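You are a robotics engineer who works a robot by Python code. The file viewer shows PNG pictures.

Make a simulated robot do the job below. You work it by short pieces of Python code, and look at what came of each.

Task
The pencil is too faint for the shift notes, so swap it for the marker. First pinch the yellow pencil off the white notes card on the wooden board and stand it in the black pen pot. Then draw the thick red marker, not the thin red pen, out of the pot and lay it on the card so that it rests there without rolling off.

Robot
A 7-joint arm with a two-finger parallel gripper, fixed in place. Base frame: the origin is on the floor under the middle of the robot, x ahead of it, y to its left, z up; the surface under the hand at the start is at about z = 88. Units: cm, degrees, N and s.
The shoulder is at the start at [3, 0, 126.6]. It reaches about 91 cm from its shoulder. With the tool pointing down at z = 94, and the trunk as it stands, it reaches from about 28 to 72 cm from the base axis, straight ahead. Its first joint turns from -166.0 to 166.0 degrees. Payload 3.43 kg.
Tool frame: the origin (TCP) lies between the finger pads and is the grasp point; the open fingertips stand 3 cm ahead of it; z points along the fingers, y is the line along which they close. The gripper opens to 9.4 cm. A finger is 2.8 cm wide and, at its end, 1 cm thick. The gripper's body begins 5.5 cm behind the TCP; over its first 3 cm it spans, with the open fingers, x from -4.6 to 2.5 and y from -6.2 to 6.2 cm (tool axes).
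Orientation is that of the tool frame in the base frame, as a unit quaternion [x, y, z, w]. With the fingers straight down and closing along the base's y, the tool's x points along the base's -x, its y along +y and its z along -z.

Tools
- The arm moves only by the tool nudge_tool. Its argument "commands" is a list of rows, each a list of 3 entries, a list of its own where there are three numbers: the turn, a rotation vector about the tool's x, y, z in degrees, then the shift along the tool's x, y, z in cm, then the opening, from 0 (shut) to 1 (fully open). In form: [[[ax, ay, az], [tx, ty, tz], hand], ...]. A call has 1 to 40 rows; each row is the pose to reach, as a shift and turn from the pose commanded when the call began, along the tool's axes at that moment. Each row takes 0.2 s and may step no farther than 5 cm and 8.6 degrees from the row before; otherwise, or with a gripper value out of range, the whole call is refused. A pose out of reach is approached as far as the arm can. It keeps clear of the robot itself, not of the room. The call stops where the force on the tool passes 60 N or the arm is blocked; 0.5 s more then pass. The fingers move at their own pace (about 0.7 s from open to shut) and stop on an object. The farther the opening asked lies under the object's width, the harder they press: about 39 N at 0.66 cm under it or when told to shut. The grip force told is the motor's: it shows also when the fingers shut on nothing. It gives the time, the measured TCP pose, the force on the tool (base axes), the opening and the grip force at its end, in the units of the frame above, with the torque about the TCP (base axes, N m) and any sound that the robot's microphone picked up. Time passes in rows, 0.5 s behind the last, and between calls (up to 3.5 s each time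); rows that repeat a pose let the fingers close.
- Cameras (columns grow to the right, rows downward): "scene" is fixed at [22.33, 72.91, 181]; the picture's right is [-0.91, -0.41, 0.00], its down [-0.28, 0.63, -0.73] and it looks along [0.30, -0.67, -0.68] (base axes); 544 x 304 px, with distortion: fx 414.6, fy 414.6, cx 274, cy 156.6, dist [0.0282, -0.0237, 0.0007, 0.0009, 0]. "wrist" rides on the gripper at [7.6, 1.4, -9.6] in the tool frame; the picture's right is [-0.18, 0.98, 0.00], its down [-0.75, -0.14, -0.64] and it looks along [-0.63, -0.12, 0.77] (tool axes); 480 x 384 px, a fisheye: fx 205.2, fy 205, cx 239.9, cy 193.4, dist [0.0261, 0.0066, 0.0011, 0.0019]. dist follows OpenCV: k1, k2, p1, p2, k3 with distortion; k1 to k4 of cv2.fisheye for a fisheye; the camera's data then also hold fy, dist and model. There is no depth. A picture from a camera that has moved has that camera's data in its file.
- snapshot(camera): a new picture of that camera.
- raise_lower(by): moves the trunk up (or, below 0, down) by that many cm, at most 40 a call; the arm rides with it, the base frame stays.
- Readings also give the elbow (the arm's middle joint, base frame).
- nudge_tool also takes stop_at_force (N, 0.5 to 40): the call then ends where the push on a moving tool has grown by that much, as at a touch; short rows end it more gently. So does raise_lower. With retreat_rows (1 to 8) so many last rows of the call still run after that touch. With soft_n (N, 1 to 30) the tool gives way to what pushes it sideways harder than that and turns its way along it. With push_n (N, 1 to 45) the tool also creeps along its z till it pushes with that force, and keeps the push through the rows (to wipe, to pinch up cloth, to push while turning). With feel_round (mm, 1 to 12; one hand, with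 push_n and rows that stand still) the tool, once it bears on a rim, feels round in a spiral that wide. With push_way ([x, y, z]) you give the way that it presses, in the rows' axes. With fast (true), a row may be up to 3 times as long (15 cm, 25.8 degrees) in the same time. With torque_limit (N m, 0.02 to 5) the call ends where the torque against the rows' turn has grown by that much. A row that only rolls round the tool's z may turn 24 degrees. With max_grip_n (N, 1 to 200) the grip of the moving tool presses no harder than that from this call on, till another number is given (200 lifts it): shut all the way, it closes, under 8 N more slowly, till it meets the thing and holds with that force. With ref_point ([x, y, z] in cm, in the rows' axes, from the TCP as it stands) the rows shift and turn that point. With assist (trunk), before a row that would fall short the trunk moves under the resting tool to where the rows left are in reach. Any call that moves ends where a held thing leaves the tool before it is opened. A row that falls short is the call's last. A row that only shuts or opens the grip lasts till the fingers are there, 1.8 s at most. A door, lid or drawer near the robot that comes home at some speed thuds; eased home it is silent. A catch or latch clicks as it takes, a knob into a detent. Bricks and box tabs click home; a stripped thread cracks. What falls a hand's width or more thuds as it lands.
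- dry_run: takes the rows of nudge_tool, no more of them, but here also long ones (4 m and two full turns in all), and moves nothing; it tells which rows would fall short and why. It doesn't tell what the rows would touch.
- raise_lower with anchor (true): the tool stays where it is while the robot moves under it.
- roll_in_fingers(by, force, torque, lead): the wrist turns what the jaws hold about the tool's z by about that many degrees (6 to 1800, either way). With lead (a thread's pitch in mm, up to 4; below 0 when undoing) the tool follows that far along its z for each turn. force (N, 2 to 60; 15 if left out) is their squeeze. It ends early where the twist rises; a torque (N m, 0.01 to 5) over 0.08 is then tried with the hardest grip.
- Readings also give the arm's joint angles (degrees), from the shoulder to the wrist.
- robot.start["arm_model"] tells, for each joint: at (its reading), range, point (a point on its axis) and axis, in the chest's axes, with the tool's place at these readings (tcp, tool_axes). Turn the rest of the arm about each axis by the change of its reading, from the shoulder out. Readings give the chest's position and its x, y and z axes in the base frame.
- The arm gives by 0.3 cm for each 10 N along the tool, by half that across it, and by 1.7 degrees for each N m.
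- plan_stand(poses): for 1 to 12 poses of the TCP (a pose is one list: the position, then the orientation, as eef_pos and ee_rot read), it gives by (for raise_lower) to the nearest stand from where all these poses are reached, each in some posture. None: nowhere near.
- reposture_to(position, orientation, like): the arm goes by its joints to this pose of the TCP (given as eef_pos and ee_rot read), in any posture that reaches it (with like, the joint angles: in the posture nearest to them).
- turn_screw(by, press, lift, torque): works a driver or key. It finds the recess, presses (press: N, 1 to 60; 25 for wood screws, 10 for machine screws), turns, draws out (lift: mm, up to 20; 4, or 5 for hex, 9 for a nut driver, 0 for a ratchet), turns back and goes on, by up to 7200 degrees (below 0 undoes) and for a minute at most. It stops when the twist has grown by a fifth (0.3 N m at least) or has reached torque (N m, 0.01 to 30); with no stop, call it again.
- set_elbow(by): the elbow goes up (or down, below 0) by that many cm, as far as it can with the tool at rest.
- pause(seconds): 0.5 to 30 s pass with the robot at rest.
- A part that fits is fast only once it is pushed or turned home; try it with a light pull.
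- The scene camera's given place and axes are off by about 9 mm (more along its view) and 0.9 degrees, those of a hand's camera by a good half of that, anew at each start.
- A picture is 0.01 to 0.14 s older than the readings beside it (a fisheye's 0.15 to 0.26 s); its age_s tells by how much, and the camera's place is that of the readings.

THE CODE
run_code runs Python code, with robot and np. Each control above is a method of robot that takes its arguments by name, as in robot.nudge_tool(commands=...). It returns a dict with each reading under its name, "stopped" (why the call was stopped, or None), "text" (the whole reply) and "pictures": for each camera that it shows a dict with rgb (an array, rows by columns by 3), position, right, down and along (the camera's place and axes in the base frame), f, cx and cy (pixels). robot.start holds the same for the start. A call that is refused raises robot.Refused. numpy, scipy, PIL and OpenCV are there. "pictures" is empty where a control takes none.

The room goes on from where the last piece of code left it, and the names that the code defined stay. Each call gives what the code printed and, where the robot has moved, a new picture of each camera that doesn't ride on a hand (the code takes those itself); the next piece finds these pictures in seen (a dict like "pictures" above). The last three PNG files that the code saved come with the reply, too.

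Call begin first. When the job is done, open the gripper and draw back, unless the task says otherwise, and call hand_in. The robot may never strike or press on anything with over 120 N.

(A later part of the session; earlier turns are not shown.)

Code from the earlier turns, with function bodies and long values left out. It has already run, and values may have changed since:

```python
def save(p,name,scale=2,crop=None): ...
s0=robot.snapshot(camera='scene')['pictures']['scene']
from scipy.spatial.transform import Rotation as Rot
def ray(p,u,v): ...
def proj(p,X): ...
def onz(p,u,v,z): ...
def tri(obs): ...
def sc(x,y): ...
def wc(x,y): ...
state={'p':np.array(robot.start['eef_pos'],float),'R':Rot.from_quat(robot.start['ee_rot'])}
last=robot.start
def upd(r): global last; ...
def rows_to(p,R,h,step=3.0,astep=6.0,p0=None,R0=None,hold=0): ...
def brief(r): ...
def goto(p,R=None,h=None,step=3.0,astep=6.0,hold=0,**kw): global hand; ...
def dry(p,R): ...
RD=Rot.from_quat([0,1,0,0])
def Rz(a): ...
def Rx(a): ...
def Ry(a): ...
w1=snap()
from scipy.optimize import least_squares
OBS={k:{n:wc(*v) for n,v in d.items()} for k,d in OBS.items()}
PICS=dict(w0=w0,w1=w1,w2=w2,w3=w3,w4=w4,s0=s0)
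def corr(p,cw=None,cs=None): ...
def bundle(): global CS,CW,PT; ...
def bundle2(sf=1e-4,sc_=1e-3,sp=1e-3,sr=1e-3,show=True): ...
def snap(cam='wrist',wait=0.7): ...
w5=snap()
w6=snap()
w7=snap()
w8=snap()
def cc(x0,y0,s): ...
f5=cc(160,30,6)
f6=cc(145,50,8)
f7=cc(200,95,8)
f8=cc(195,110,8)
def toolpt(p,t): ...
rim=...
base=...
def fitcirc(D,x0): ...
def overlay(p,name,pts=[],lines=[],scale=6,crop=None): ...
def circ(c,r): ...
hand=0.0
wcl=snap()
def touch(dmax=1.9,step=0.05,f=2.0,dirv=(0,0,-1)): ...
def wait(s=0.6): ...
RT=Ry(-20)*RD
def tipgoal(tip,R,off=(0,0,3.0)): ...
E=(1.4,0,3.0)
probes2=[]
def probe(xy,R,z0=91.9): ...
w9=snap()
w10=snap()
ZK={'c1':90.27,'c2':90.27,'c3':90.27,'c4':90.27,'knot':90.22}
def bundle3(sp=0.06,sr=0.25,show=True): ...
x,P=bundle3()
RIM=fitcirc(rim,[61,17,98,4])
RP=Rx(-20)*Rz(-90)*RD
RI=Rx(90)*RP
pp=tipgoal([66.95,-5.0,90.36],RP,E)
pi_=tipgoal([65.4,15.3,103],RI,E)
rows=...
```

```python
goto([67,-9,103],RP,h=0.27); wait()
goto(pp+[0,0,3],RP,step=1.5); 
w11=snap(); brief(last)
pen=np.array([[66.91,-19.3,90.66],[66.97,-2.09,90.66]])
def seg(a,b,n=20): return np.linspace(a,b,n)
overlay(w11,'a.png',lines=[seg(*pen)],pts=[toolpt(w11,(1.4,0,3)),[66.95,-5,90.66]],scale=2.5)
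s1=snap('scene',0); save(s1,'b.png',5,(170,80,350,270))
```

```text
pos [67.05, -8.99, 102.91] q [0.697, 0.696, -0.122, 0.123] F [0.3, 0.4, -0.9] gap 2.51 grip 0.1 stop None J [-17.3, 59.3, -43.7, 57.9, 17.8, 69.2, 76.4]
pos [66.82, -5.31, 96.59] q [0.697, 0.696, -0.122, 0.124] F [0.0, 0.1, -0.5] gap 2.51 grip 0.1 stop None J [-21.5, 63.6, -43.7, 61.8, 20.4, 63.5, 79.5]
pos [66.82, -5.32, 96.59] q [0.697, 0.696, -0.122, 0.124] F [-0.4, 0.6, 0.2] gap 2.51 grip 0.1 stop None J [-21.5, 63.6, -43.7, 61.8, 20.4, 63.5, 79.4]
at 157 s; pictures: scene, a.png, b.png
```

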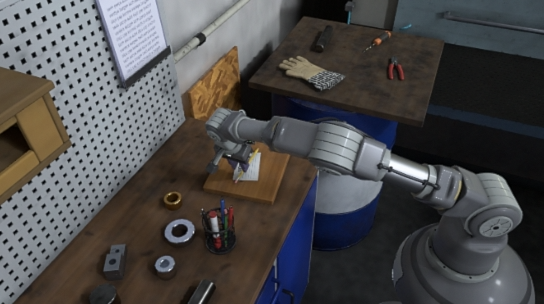

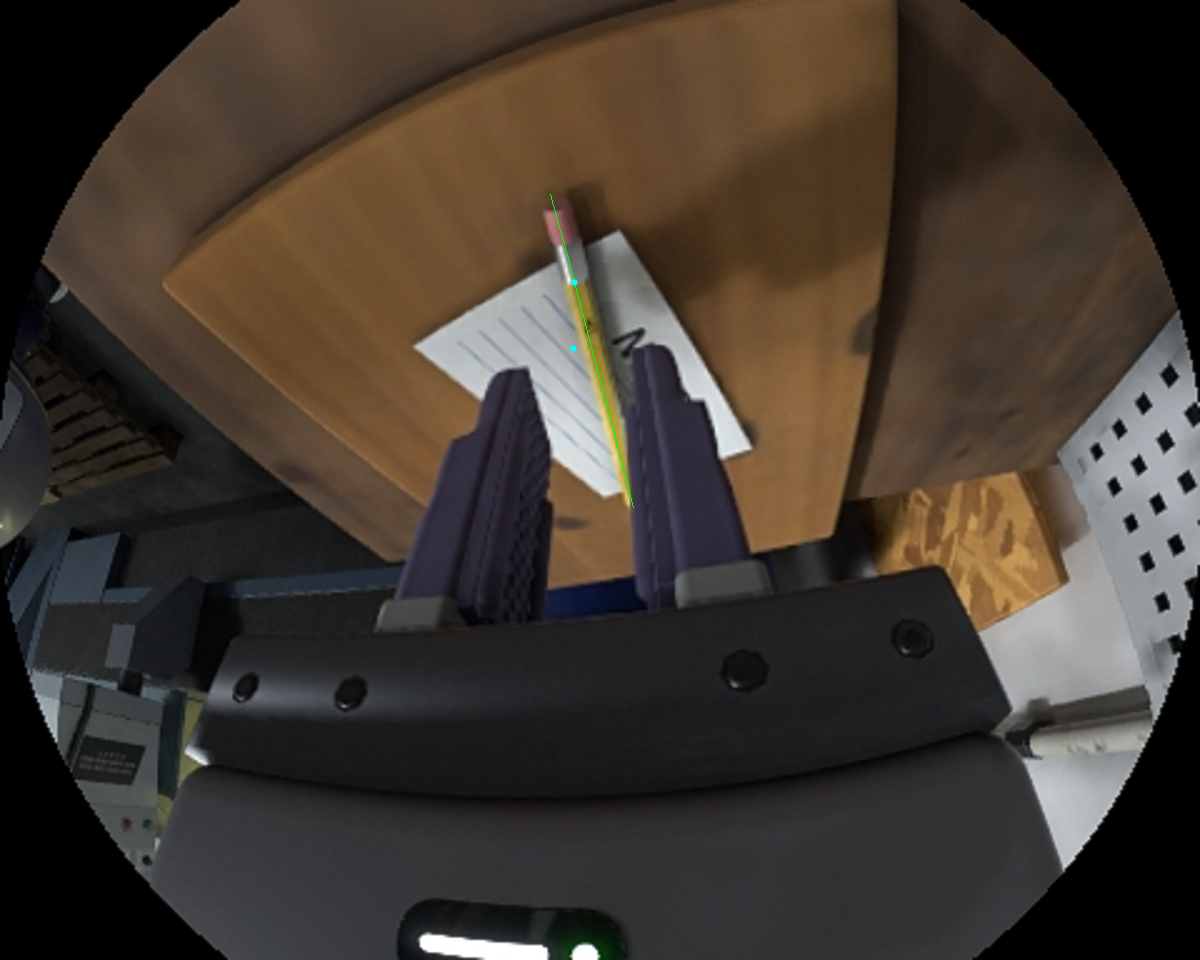

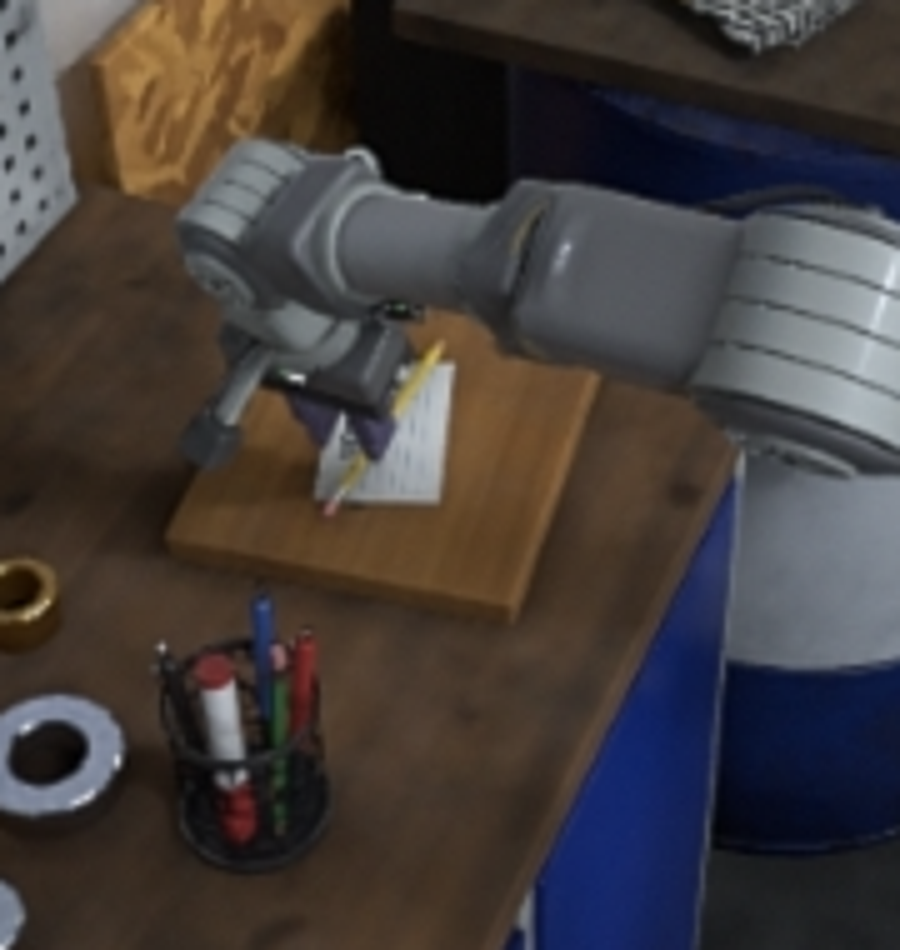

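```python
def edge(): return (state['p']+state['R'].apply(E)).round(2)
pp=tipgoal([66.95,-5.2,90.36],RP,E)
goto(pp+[0,0,0.7],RP,step=0.5,stop_at_force=3); wait(); print(edge())
goto(pp+[0,0,0.4],RP,step=0.5,stop_at_force=3); wait(); print(edge())
r=touch(dmax=0.7,step=0.035,f=1.8); r=wait(); print(edge(),r['force'])
w12=snap(wait=0)
overlay(w12,'a.png',lines=[seg(*pen)],pts=[toolpt(w12,(1.4,0,3))],scale=6,crop=(160,80,320,260))
```

```text
pos [66.88, -5.46, 94.54] q [0.696, 0.696, -0.126, 0.121] F [-0.6, 0.8, 0.2] gap 2.51 grip 0.0 stop None J [-21.0, 65.6, -43.1, 61.2, 20.7, 62.5, 79.8]
[66.87 -5.17 91.21]
pos [67.03, -5.53, 94.05] q [0.696, 0.696, -0.122, 0.124] F [-0.3, 0.3, 0.0] gap 2.51 grip 0.2 stop None J [-20.8, 65.9, -42.8, 61.5, 20.9, 61.5, 79.8]
[67.04 -5.24 90.74]
pos [67.05, -5.65, 93.66] q [0.696, 0.696, -0.122, 0.124] F [-0.3, -0.4, 1.1] gap 2.51 grip 0.1 stop stopped in row 14: the force on the tool changed by as much as was asked; the commanded pose now lies on the row's line, as far along as the tool got J [-20.7, 66.2, -42.7, 61.2, 21.0, 61.4, 79.9]
[66.91 -5.29 90.35] [0.0, -0.2, 1.0]
at 164 s; pictures: scene, a.png
```

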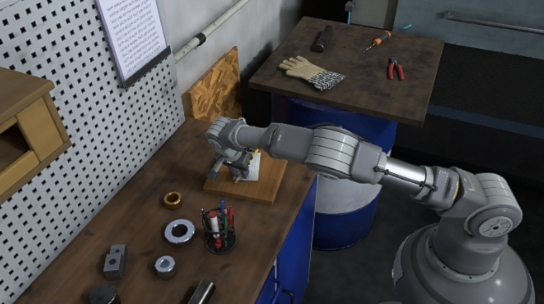

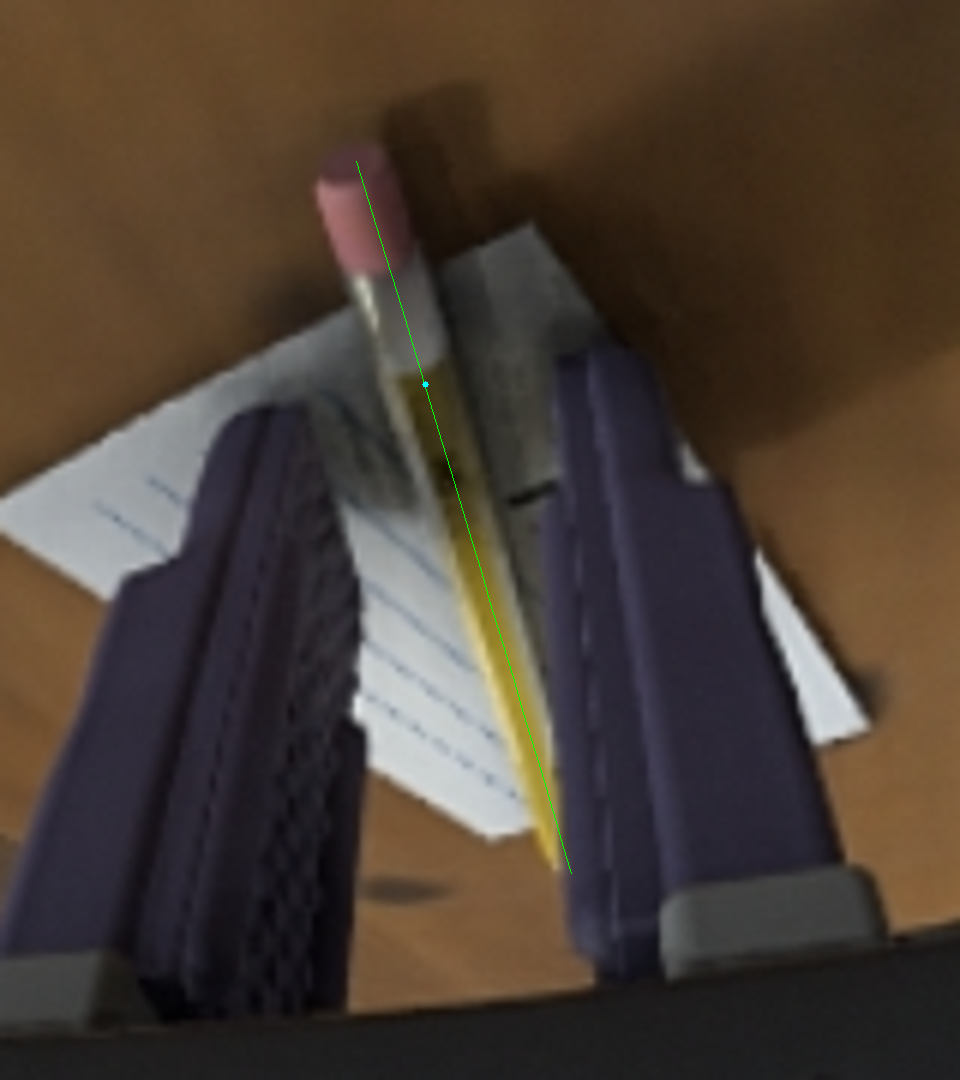

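```python
def rel(d,h=None,n=1,hold=0,**kw):
    global hand
    if h is not None: hand=h
    v=state['R'].inv().apply(np.array(d,float))
    rows=[[[0,0,0],(v*(i+1)/n).tolist(),hand] for i in range(n)]; rows+=[rows[-1]]*hold
    r=robot.nudge_tool(commands=rows,**kw); upd(r); brief(r); return r
rel([0,0,0.09]); r=wait(); print(edge(),r['force'])
rel([0,0,0],h=0.13)
rel([0,0,0],h=0.0,hold=4,max_grip_n=18); print(edge())
w13=snap()
rel([0,0,3],n=10)
w14=snap(); brief(last)
overlay(w13,'a.png',scale=5,crop=(160,80,320,260))
overlay(w14,'b.png',scale=2.5)
s1=snap('scene',0); save(s1,'c.png',7,(190,110,310,210))
```

```text
pos [66.93, -5.57, 93.65] q [0.696, 0.697, -0.122, 0.124] F [0.4, 0.4, 0.1] gap 2.51 grip 0.1 stop None J [-20.8, 66.1, -42.7, 61.4, 21.0, 61.4, 79.9]
[67.06 -5.18 90.5 ] [0.2, -1.1, -0.2]
pos [67.08, -5.48, 93.78] q [0.696, 0.697, -0.122, 0.124] F [-0.2, -0.6, 0.5] gap 1.31 grip 0.2 stop None J [-20.7, 66.2, -42.7, 61.1, 21.0, 61.6, 80.0]
pos [67.04, -5.44, 93.83] q [0.696, 0.696, -0.123, 0.124] F [0.1, -0.8, 1.6] gap 0.65 grip 25.0 stop None J [-20.8, 66.1, -42.7, 61.2, 20.9, 61.6, 80.0]
[67.04 -5.16 90.53]
pos [66.99, -5.4, 96.9] q [0.696, 0.697, -0.122, 0.124] F [-0.9, -0.8, 0.5] gap 0.65 grip 25.3 stop None J [-21.0, 63.6, -43.3, 60.9, 20.0, 64.2, 79.6]
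pos [66.99, -5.4, 96.91] q [0.696, 0.697, -0.122, 0.124] F [-0.2, 0.5, 0.1] gap 0.65 grip 25.4 stop None J [-21.0, 63.6, -43.3, 60.9, 20.0, 64.2, 79.6]
at 172 s; pictures: scene, a.png, b.png, c.png
```

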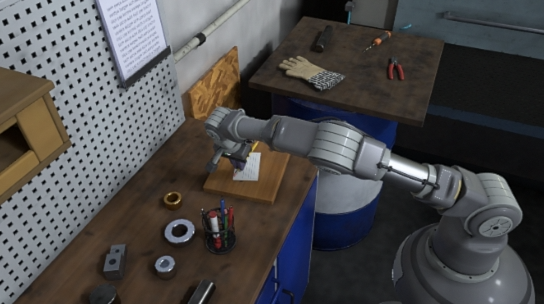

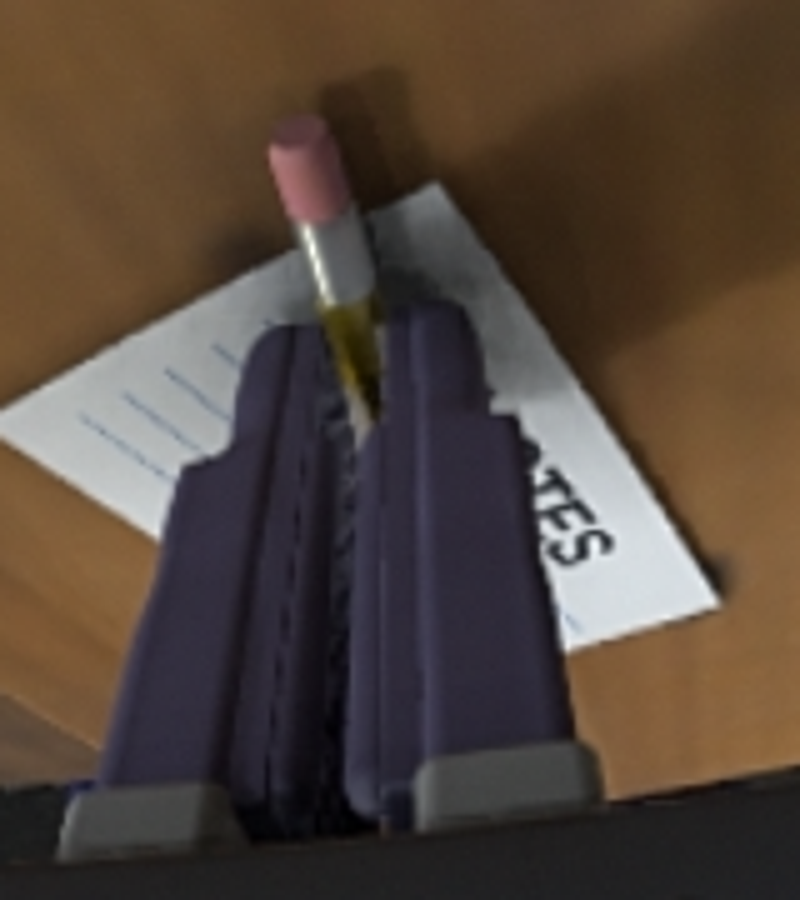

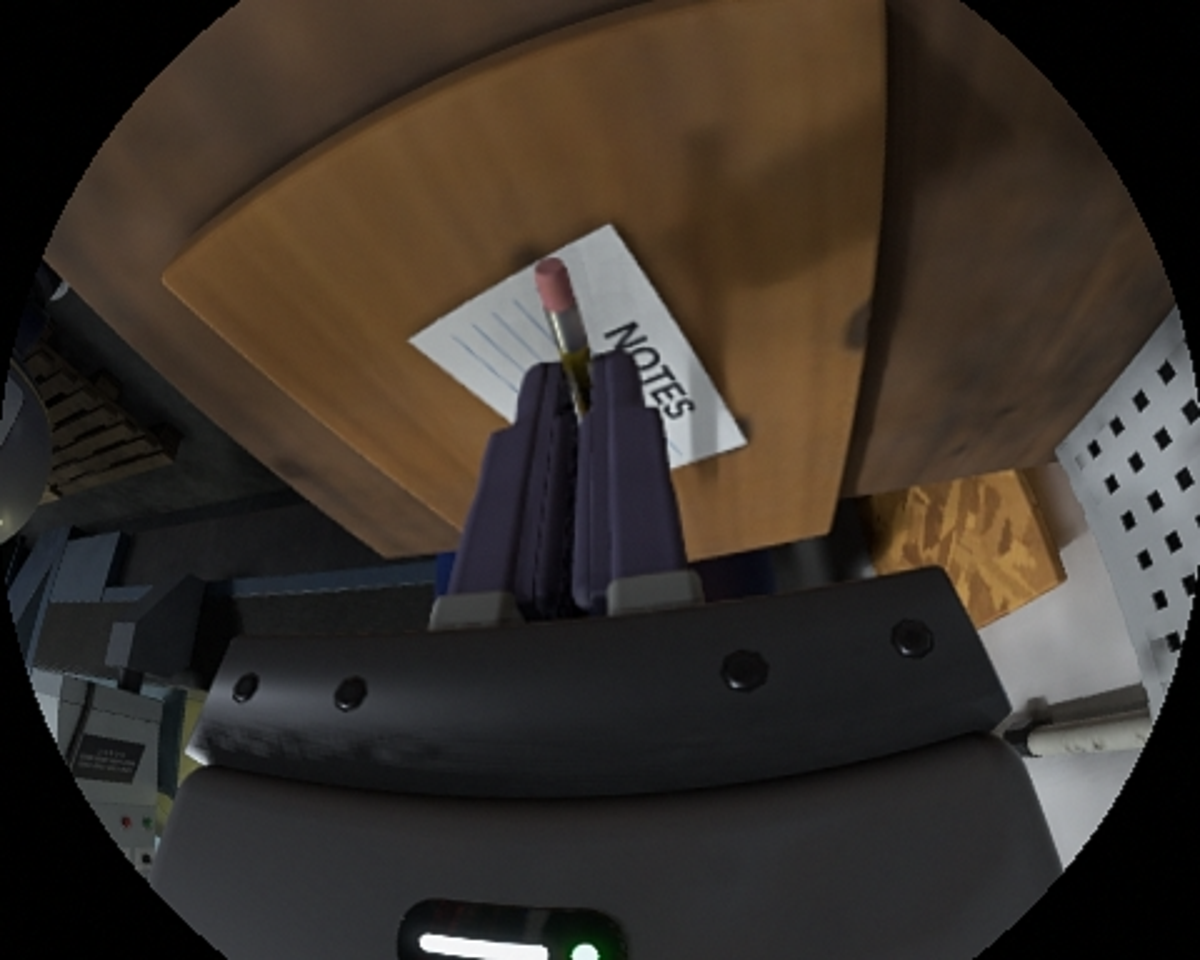

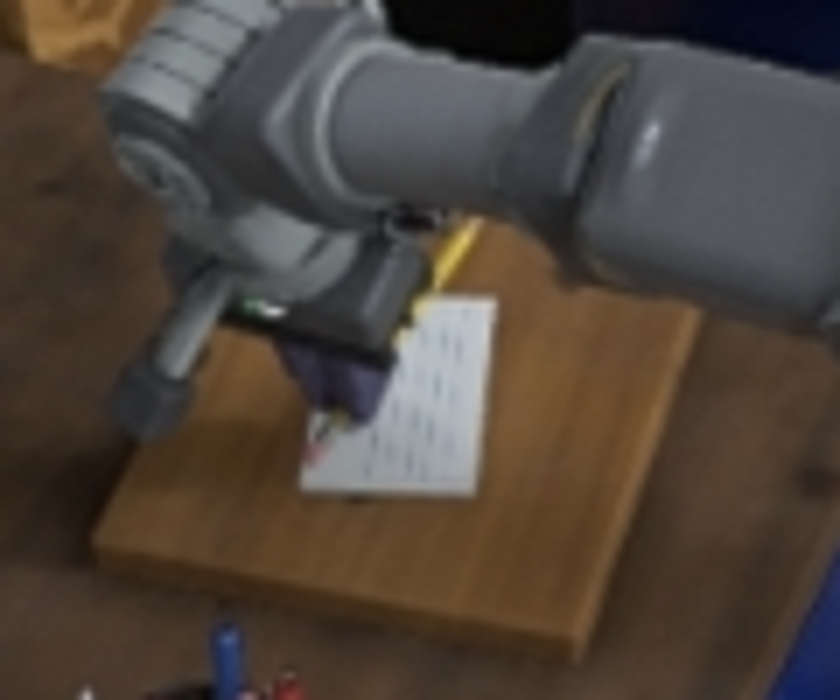

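```python
Rg=w13['R'];pg=w13['tcp']
PT_tip=Rg.inv().apply(np.array([edge()[0],-19.3,90.74])-pg); PT_er=Rg.inv().apply(np.array([edge()[0],-2.09,90.74])-pg)
PT_tip[1]=0;PT_er[1]=0
print(PT_tip,PT_er)
goto([64,-6,108],RP,step=1.5)
goto([63,-3,117],RI,step=1.5,astep=4)
w15=snap(); brief(last); print(last['elbow'])
s1=snap('scene',0)
def nowpt(t): return state['p']+state['R'].apply(t)
print(nowpt(PT_tip),nowpt(PT_er))
overlay(s1,'a.png',lines=[],pts=[nowpt(PT_tip),nowpt(PT_er)],scale=5,crop=(170,50,350,270))
overlay(w15,'b.png',scale=2)
```

```text
[-11.95074314   0.           7.66986051] [4.20859538 0.         1.74872375]
pos [64.1, -6.23, 107.75] q [0.696, 0.697, -0.122, 0.124] F [0.5, 0.5, 0.1] gap 0.65 grip 24.9 stop None J [-23.7, 51.7, -46.4, 65.5, 15.8, 70.7, 76.8]
pos [63.0, -3.09, 117.25] q [0.58, 0.578, 0.405, -0.408] F [0.0, -0.2, 0.4] gap 0.65 grip 24.8 stop None J [15.6, 52.2, -10.4, 56.5, 71.1, 105.7, 64.0]
pos [62.99, -3.1, 117.27] q [0.579, 0.578, 0.405, -0.408] F [-0.4, 0.7, -1.3] gap 0.65 grip 25.0 stop None J [15.6, 52.1, -10.4, 56.5, 71.1, 105.7, 63.9]
[32.14, -9.45, 131.26]
[6.29266269e+01 6.57594891e-02 1.03427277e+02] [ 6.30004880e+01 -2.84448915e-02  1.20636860e+02]
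at 180 s; pictures: scene, a.png, b.png
```

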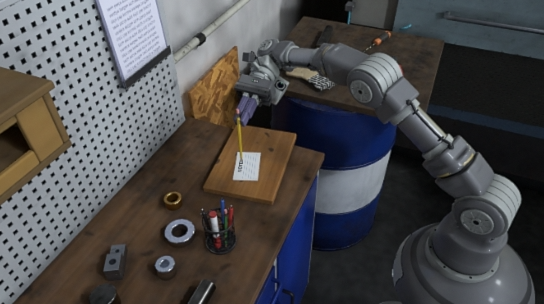

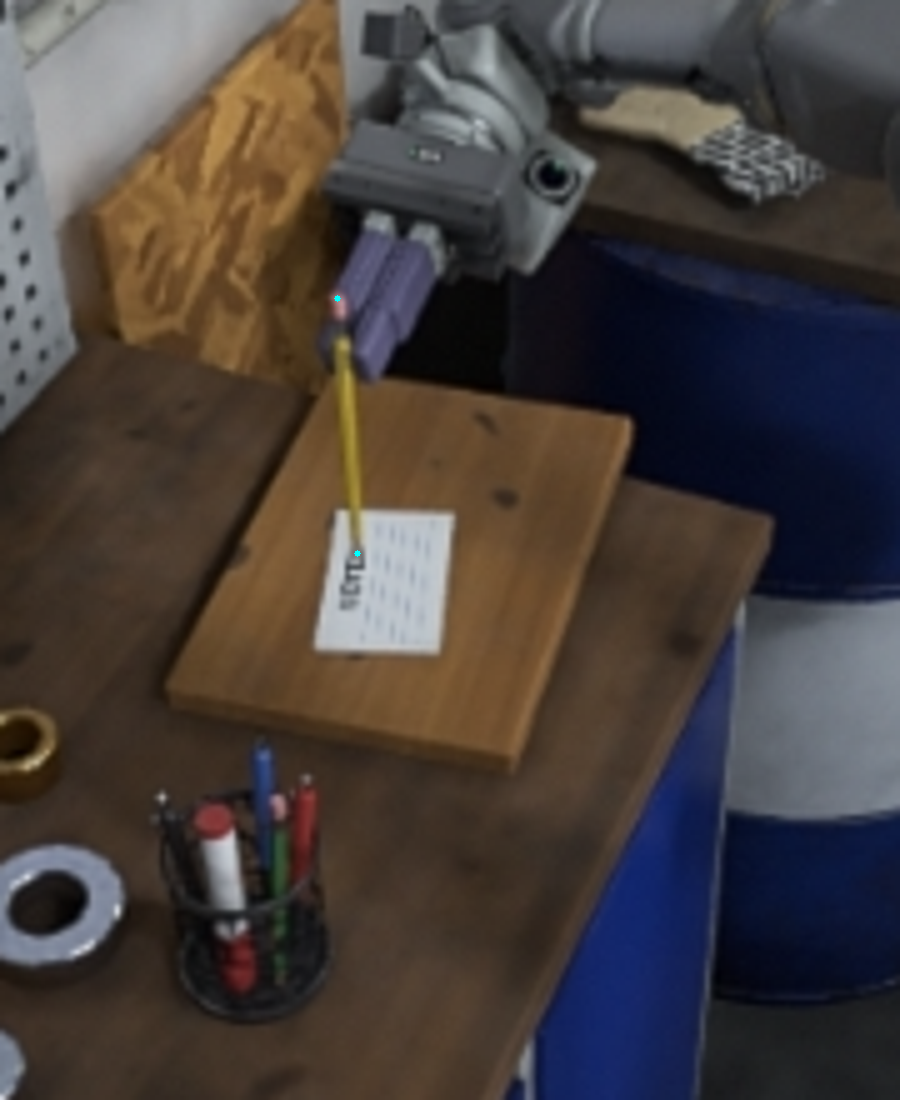

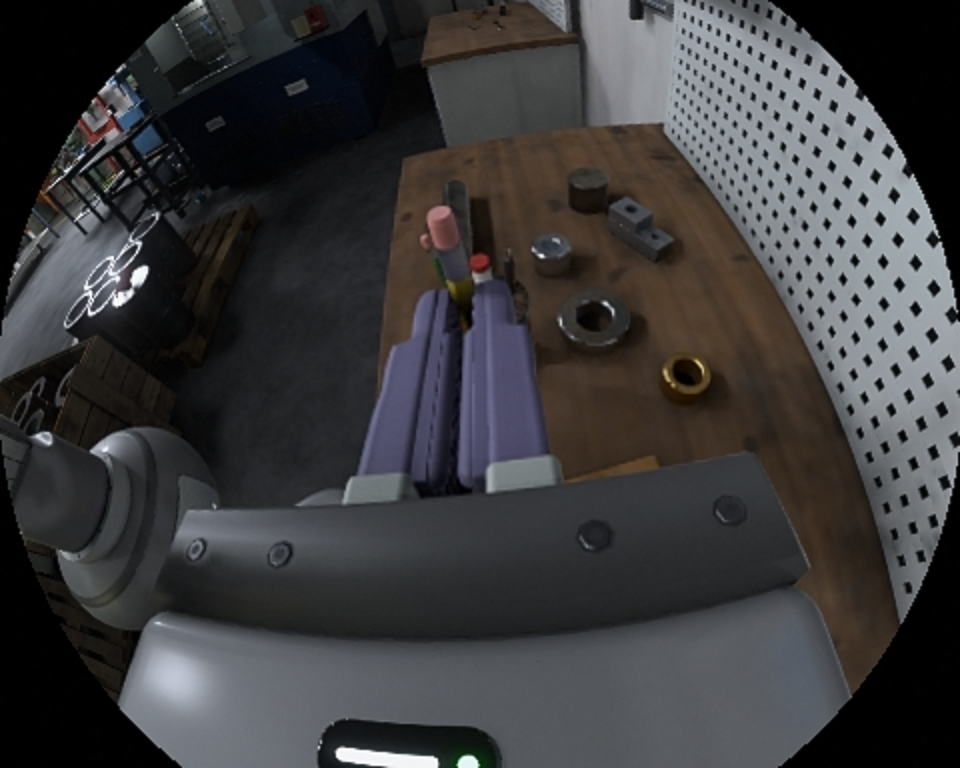

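```python
blue_b=onz(corr(w5),*f5(375,315),88.1); red_b=onz(corr(w5),*f5(392,238),88.1); blk_b=onz(corr(w6),*f6(745,400),88.1); gr_b=tri([(corr(w8),*f8(476,205)),(corr(w6),*f6(530,290)),(corr(s0),*sc(457,825))])[0]
print(blue_b,red_b,blk_b,gr_b, onz(corr(w7),*f7(375,290),88.1))
az=np.radians(-25); lean=10
u=np.array([np.cos(az)*np.sin(np.radians(lean)),np.sin(az)*np.sin(np.radians(lean)),np.cos(np.radians(lean))])
RL=Rot.from_rotvec(np.cross([0,0,1],u)/np.sin(np.radians(lean))*np.radians(lean))*RI
B=np.array([62.95,16.15,88.05])
def pose_for_tip(T,R): return np.array(T)-R.apply(PT_tip)
pend=pose_for_tip(B,RL); print(pend, pend+RL.apply(PT_er), 'at rim',B+u*(97.5-88.05)/u[2], np.linalg.norm((B+u*(97.5-88.05)/u[2])[:2]-RIM[:2]))
for n in ['blue','blk','mk','red','gr']: print(n,RL.inv().apply(P[n]-pend).round(1))
T1=np.array([64.0,15.6,104.5]);T2=np.array([63.6,15.8,98.5])
p1=pose_for_tip(T1,RI);p2=pose_for_tip(T2,RI)
rows=rows_to(p1,RI,0,5,8)+rows_to(p2,RI,0,5,8,p0=p1,R0=RI)+rows_to(pend,RL,0,3,8,p0=p2,R0=RI)
print(robot.dry_run(commands=rows)['text'])
```

```text
[61.97590028 14.72928686 88.1       ] [60.03059771 15.58716766 88.1       ] [64.01751381 15.22867935 88.1       ] [59.76 17.76 88.  ] [62.23218514 16.65810633 88.1       ]
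[ 65.11205517  12.02190068 101.46384864] [ 65.6582643   14.84988638 104.99576912] at rim [64.46017157 15.44579543 97.5       ] 3.1601733609790976
blue [ 0.8 -3.3  1.1]
blk [ 2.6 -0.8  6.1]
mk [ 1.6 -3.3  6.2]
red [ 0.7 -6.6  2.7]
gr [ 4.4 -7.8  5.8]
every row is in reach
at 180 s; pictures: scene
```

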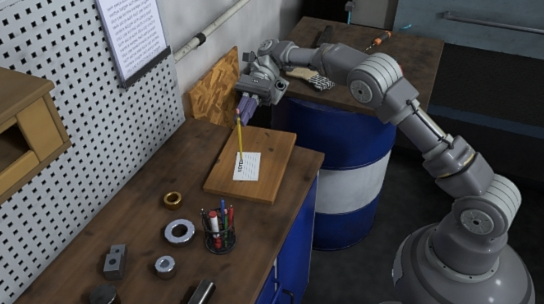

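```python
def bright(p,g=0.5):
    q=dict(p); a=(p['rgb']/255.)**g; a=np.clip((a-0.15)*1.8,0,1); q['rgb']=(a*255).astype(np.uint8); return q
save(bright(w6),'a.png',8,(145,50,275,165))
save(bright(w7),'b.png',8,(200,95,320,215))
save(bright(w1),'c.png',9,(385,60,480,170))
```

```text
at 180 s; pictures: a.png, b.png, c.png
```

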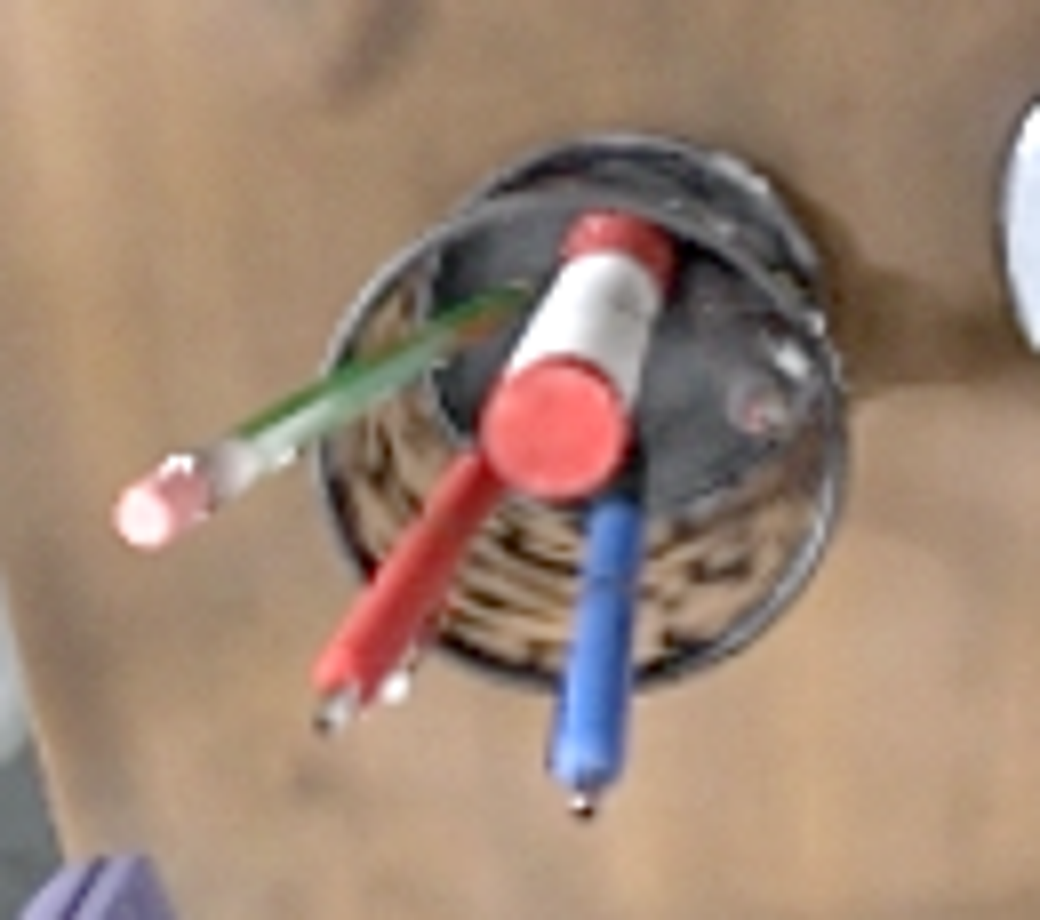

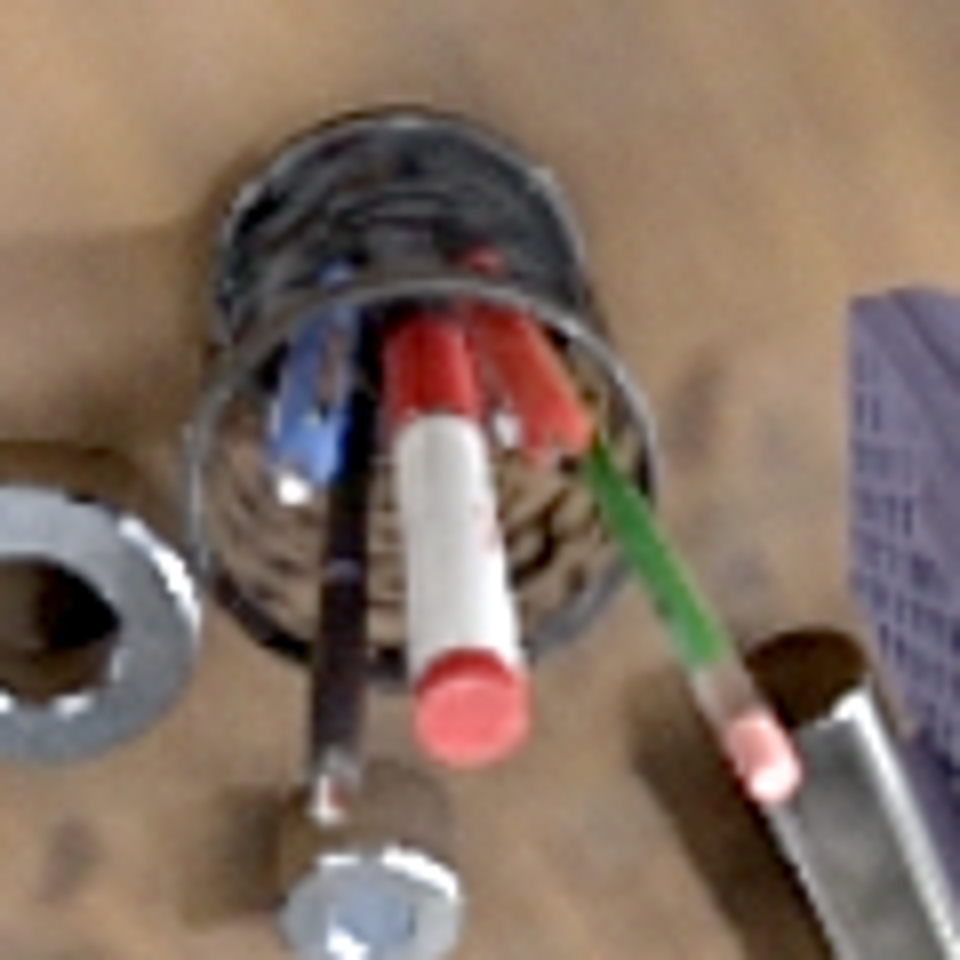

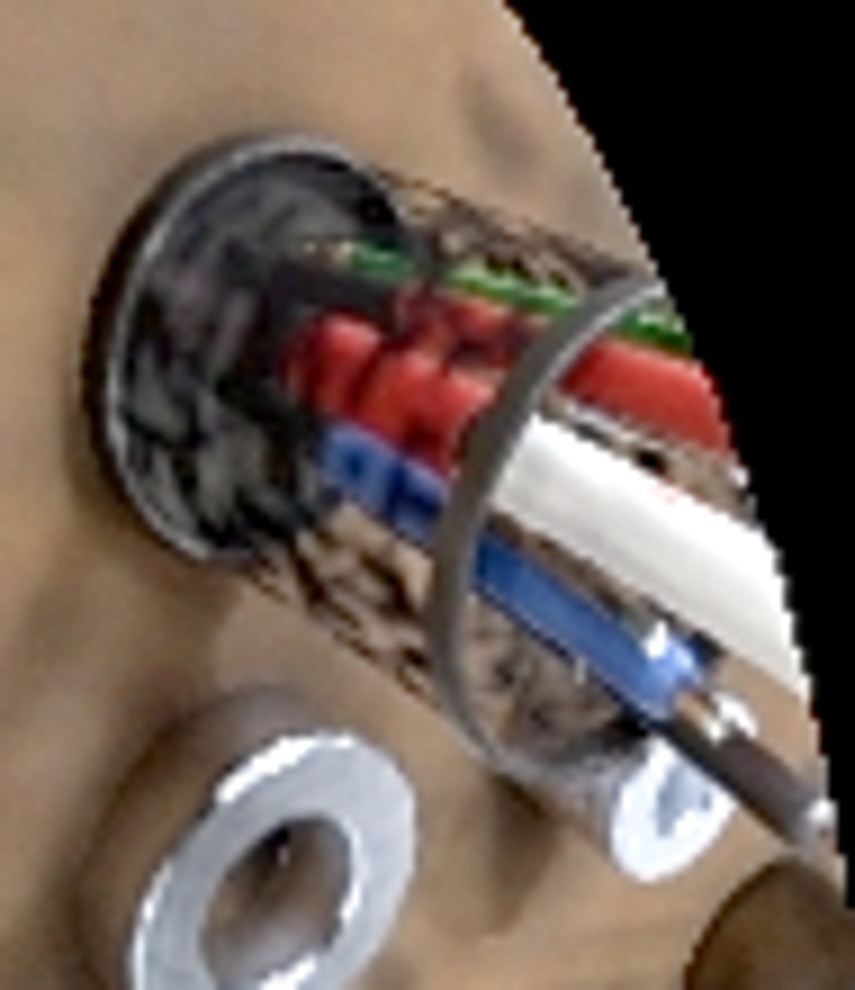

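```python
goto(pose_for_tip([64.3,8,104.5],RI),RI,step=1.5)
goto(p1,RI,step=1.2); wait()
goto(pose_for_tip([63.7,15.8,98.8],RI),RI,step=0.8,stop_at_force=3)
w16=snap(); s1=snap('scene',0); print(nowpt(PT_tip))
overlay(s1,'a.png',lines=[],pts=[nowpt(PT_tip),nowpt(PT_er)],scale=7,crop=(170,130,280,270))
overlay(bright(w16,0.7),'b.png',pts=[nowpt(PT_tip)],scale=6,crop=(160,90,320,260))
```

```text
pos [64.22, 5.14, 118.27] q [0.58, 0.578, 0.406, -0.407] F [0.0, 1.1, -0.6] gap 0.65 grip 24.9 stop None J [9.0, 49.3, -8.2, 60.0, 72.2, 98.3, 66.6]
pos [64.21, 12.37, 118.22] q [0.58, 0.58, 0.404, -0.405] F [0.1, 0.1, -0.3] gap 0.65 grip 25.2 stop None J [1.9, 46.4, -8.6, 65.4, 74.1, 91.8, 66.5]
pos [63.69, 12.68, 112.86] q [0.577, 0.582, 0.407, -0.404] F [-0.1, -0.2, 0.3] gap 0.65 grip 24.9 stop None J [2.0, 49.0, -7.6, 70.4, 74.3, 88.7, 59.0]
[63.80573912 15.79120982 98.98525353]
at 188 s; pictures: scene, a.png, b.png
```

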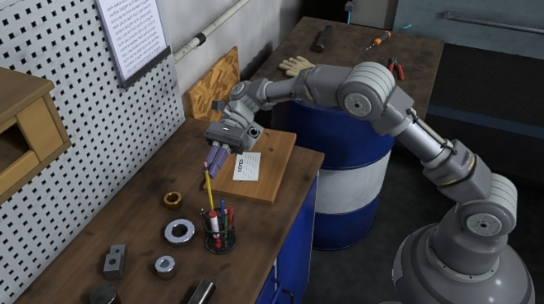

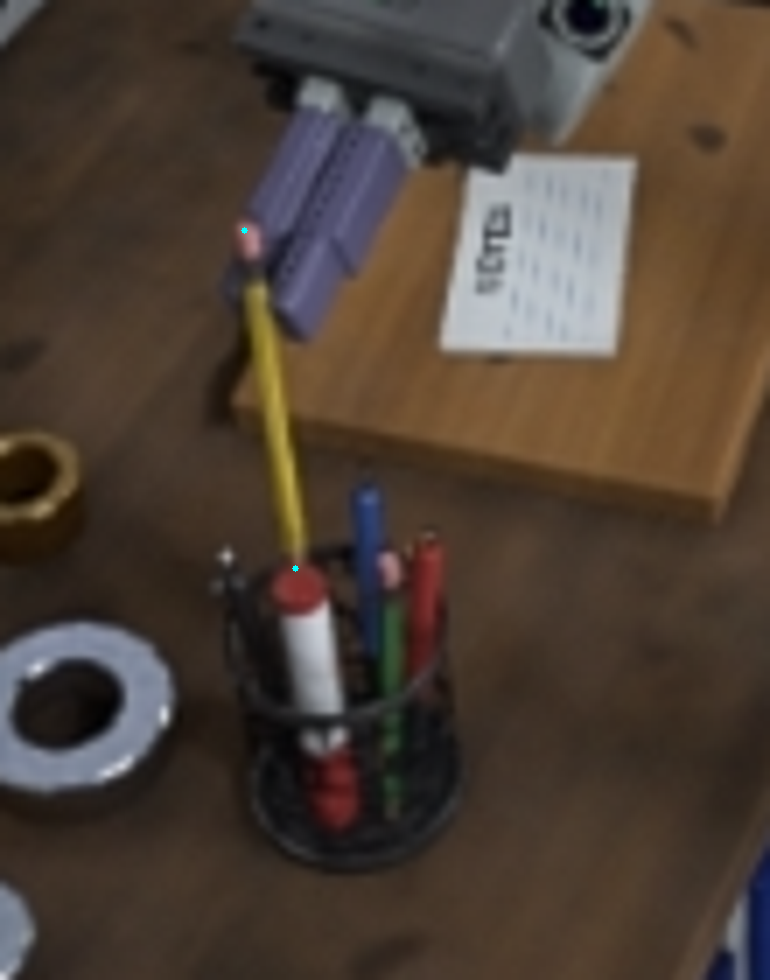

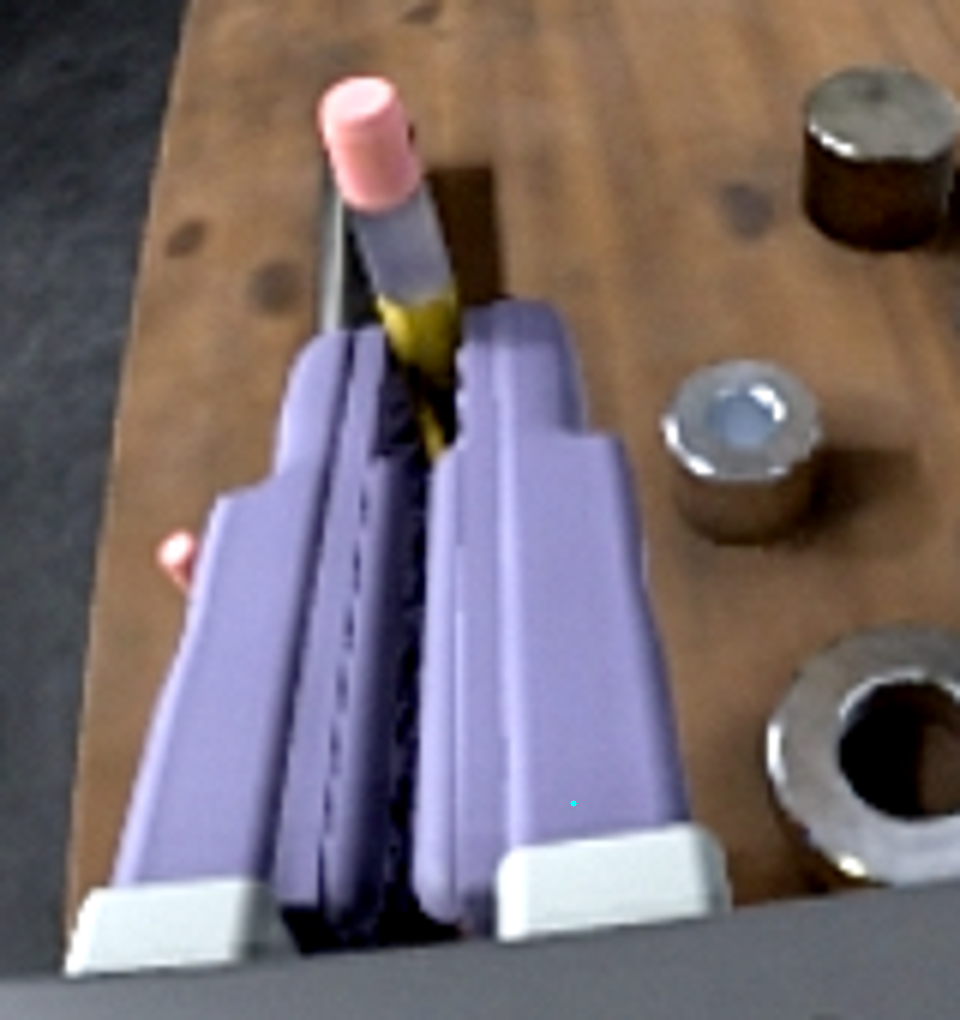

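```python
r=goto(pose_for_tip([63.35,15.95,93.5],RL),RL,step=0.5,astep=1.5,stop_at_force=2.5); wait(); print(nowpt(PT_tip))
if not r['stopped']:
    r=goto(pose_for_tip(B+[0,0,1.0],RL),RL,step=0.35,stop_at_force=2.5); wait(); print(nowpt(PT_tip))
w17=snap(wait=0); s1=snap('scene',0)
overlay(s1,'a.png',lines=[],pts=[nowpt(PT_tip),nowpt(PT_er)],scale=8,crop=(170,150,280,270))
overlay(bright(w17,0.7),'b.png',pts=[nowpt(PT_tip)],scale=5,crop=(140,70,340,260))
```

```text
pos [65.45, 11.98, 106.81] q [0.594, 0.529, 0.38, -0.472] F [0.6, 0.3, 0.3] gap 0.65 grip 24.9 stop None J [4.4, 59.7, -5.4, 62.3, 75.6, 92.3, 65.5]
[63.26294341 16.15143821 93.39888518]
pos [65.1, 11.84, 102.48] q [0.595, 0.529, 0.38, -0.471] F [-0.4, -0.6, 0.0] gap 0.65 grip 25.1 stop None J [3.9, 63.3, -6.5, 63.2, 76.6, 91.7, 61.1]
[62.92448165 15.9668039  89.05939205]
at 195 s; pictures: scene, a.png, b.png
```

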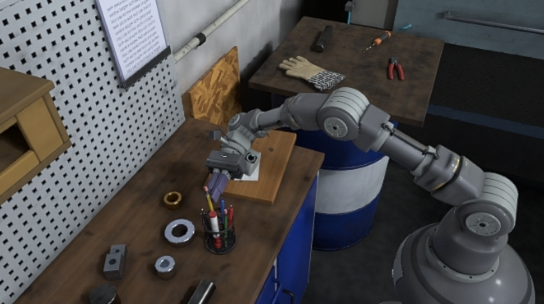

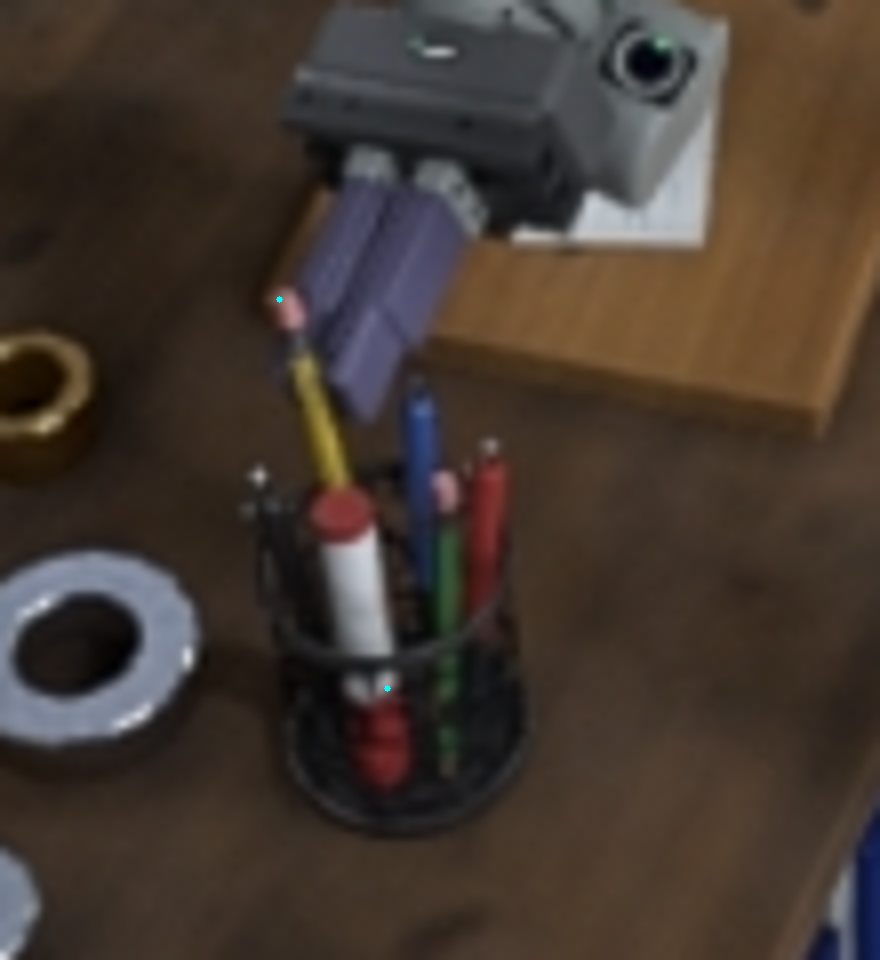

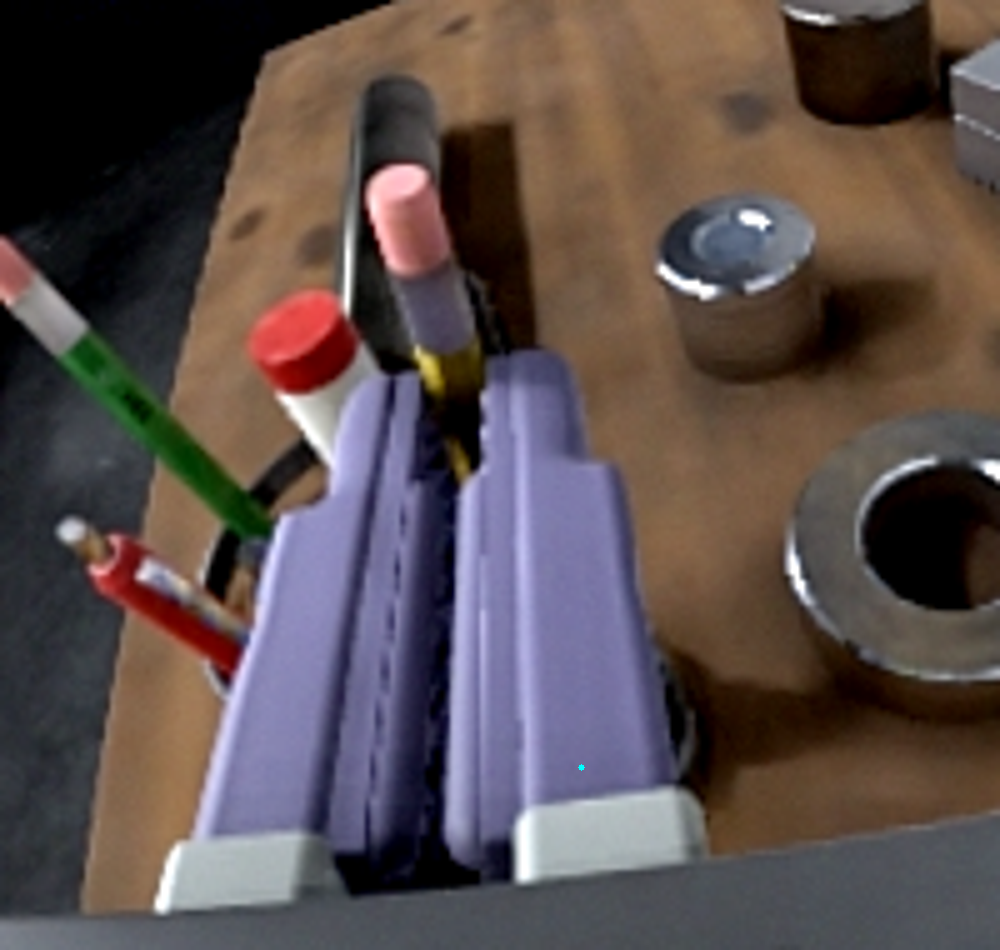

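```python
r=touch(dmax=1.15,step=0.05,f=1.8); r=wait(); print(nowpt(PT_tip),r['force'])
w18=snap(wait=0); s1=snap('scene',0)
overlay(s1,'a.png',lines=[],pts=[nowpt(PT_tip),nowpt(PT_er)],scale=8,crop=(170,150,280,270))
overlay(bright(w18,0.7),'b.png',pts=[nowpt(PT_tip)],scale=5,crop=(140,70,340,260))
```

```text
pos [65.23, 11.87, 101.91] q [0.594, 0.529, 0.379, -0.472] F [-0.7, 1.3, 0.9] gap 0.65 grip 24.8 stop stopped in row 18: the force on the tool changed by as much as was asked; the commanded pose now lies on the row's line, as far along as the tool got J [4.0, 64.3, -6.2, 62.4, 76.6, 91.5, 61.0]
[63.03309079 16.01518593 88.50708818] [-0.6, -0.2, 2.0]
at 199 s; pictures: scene, a.png, b.png
```

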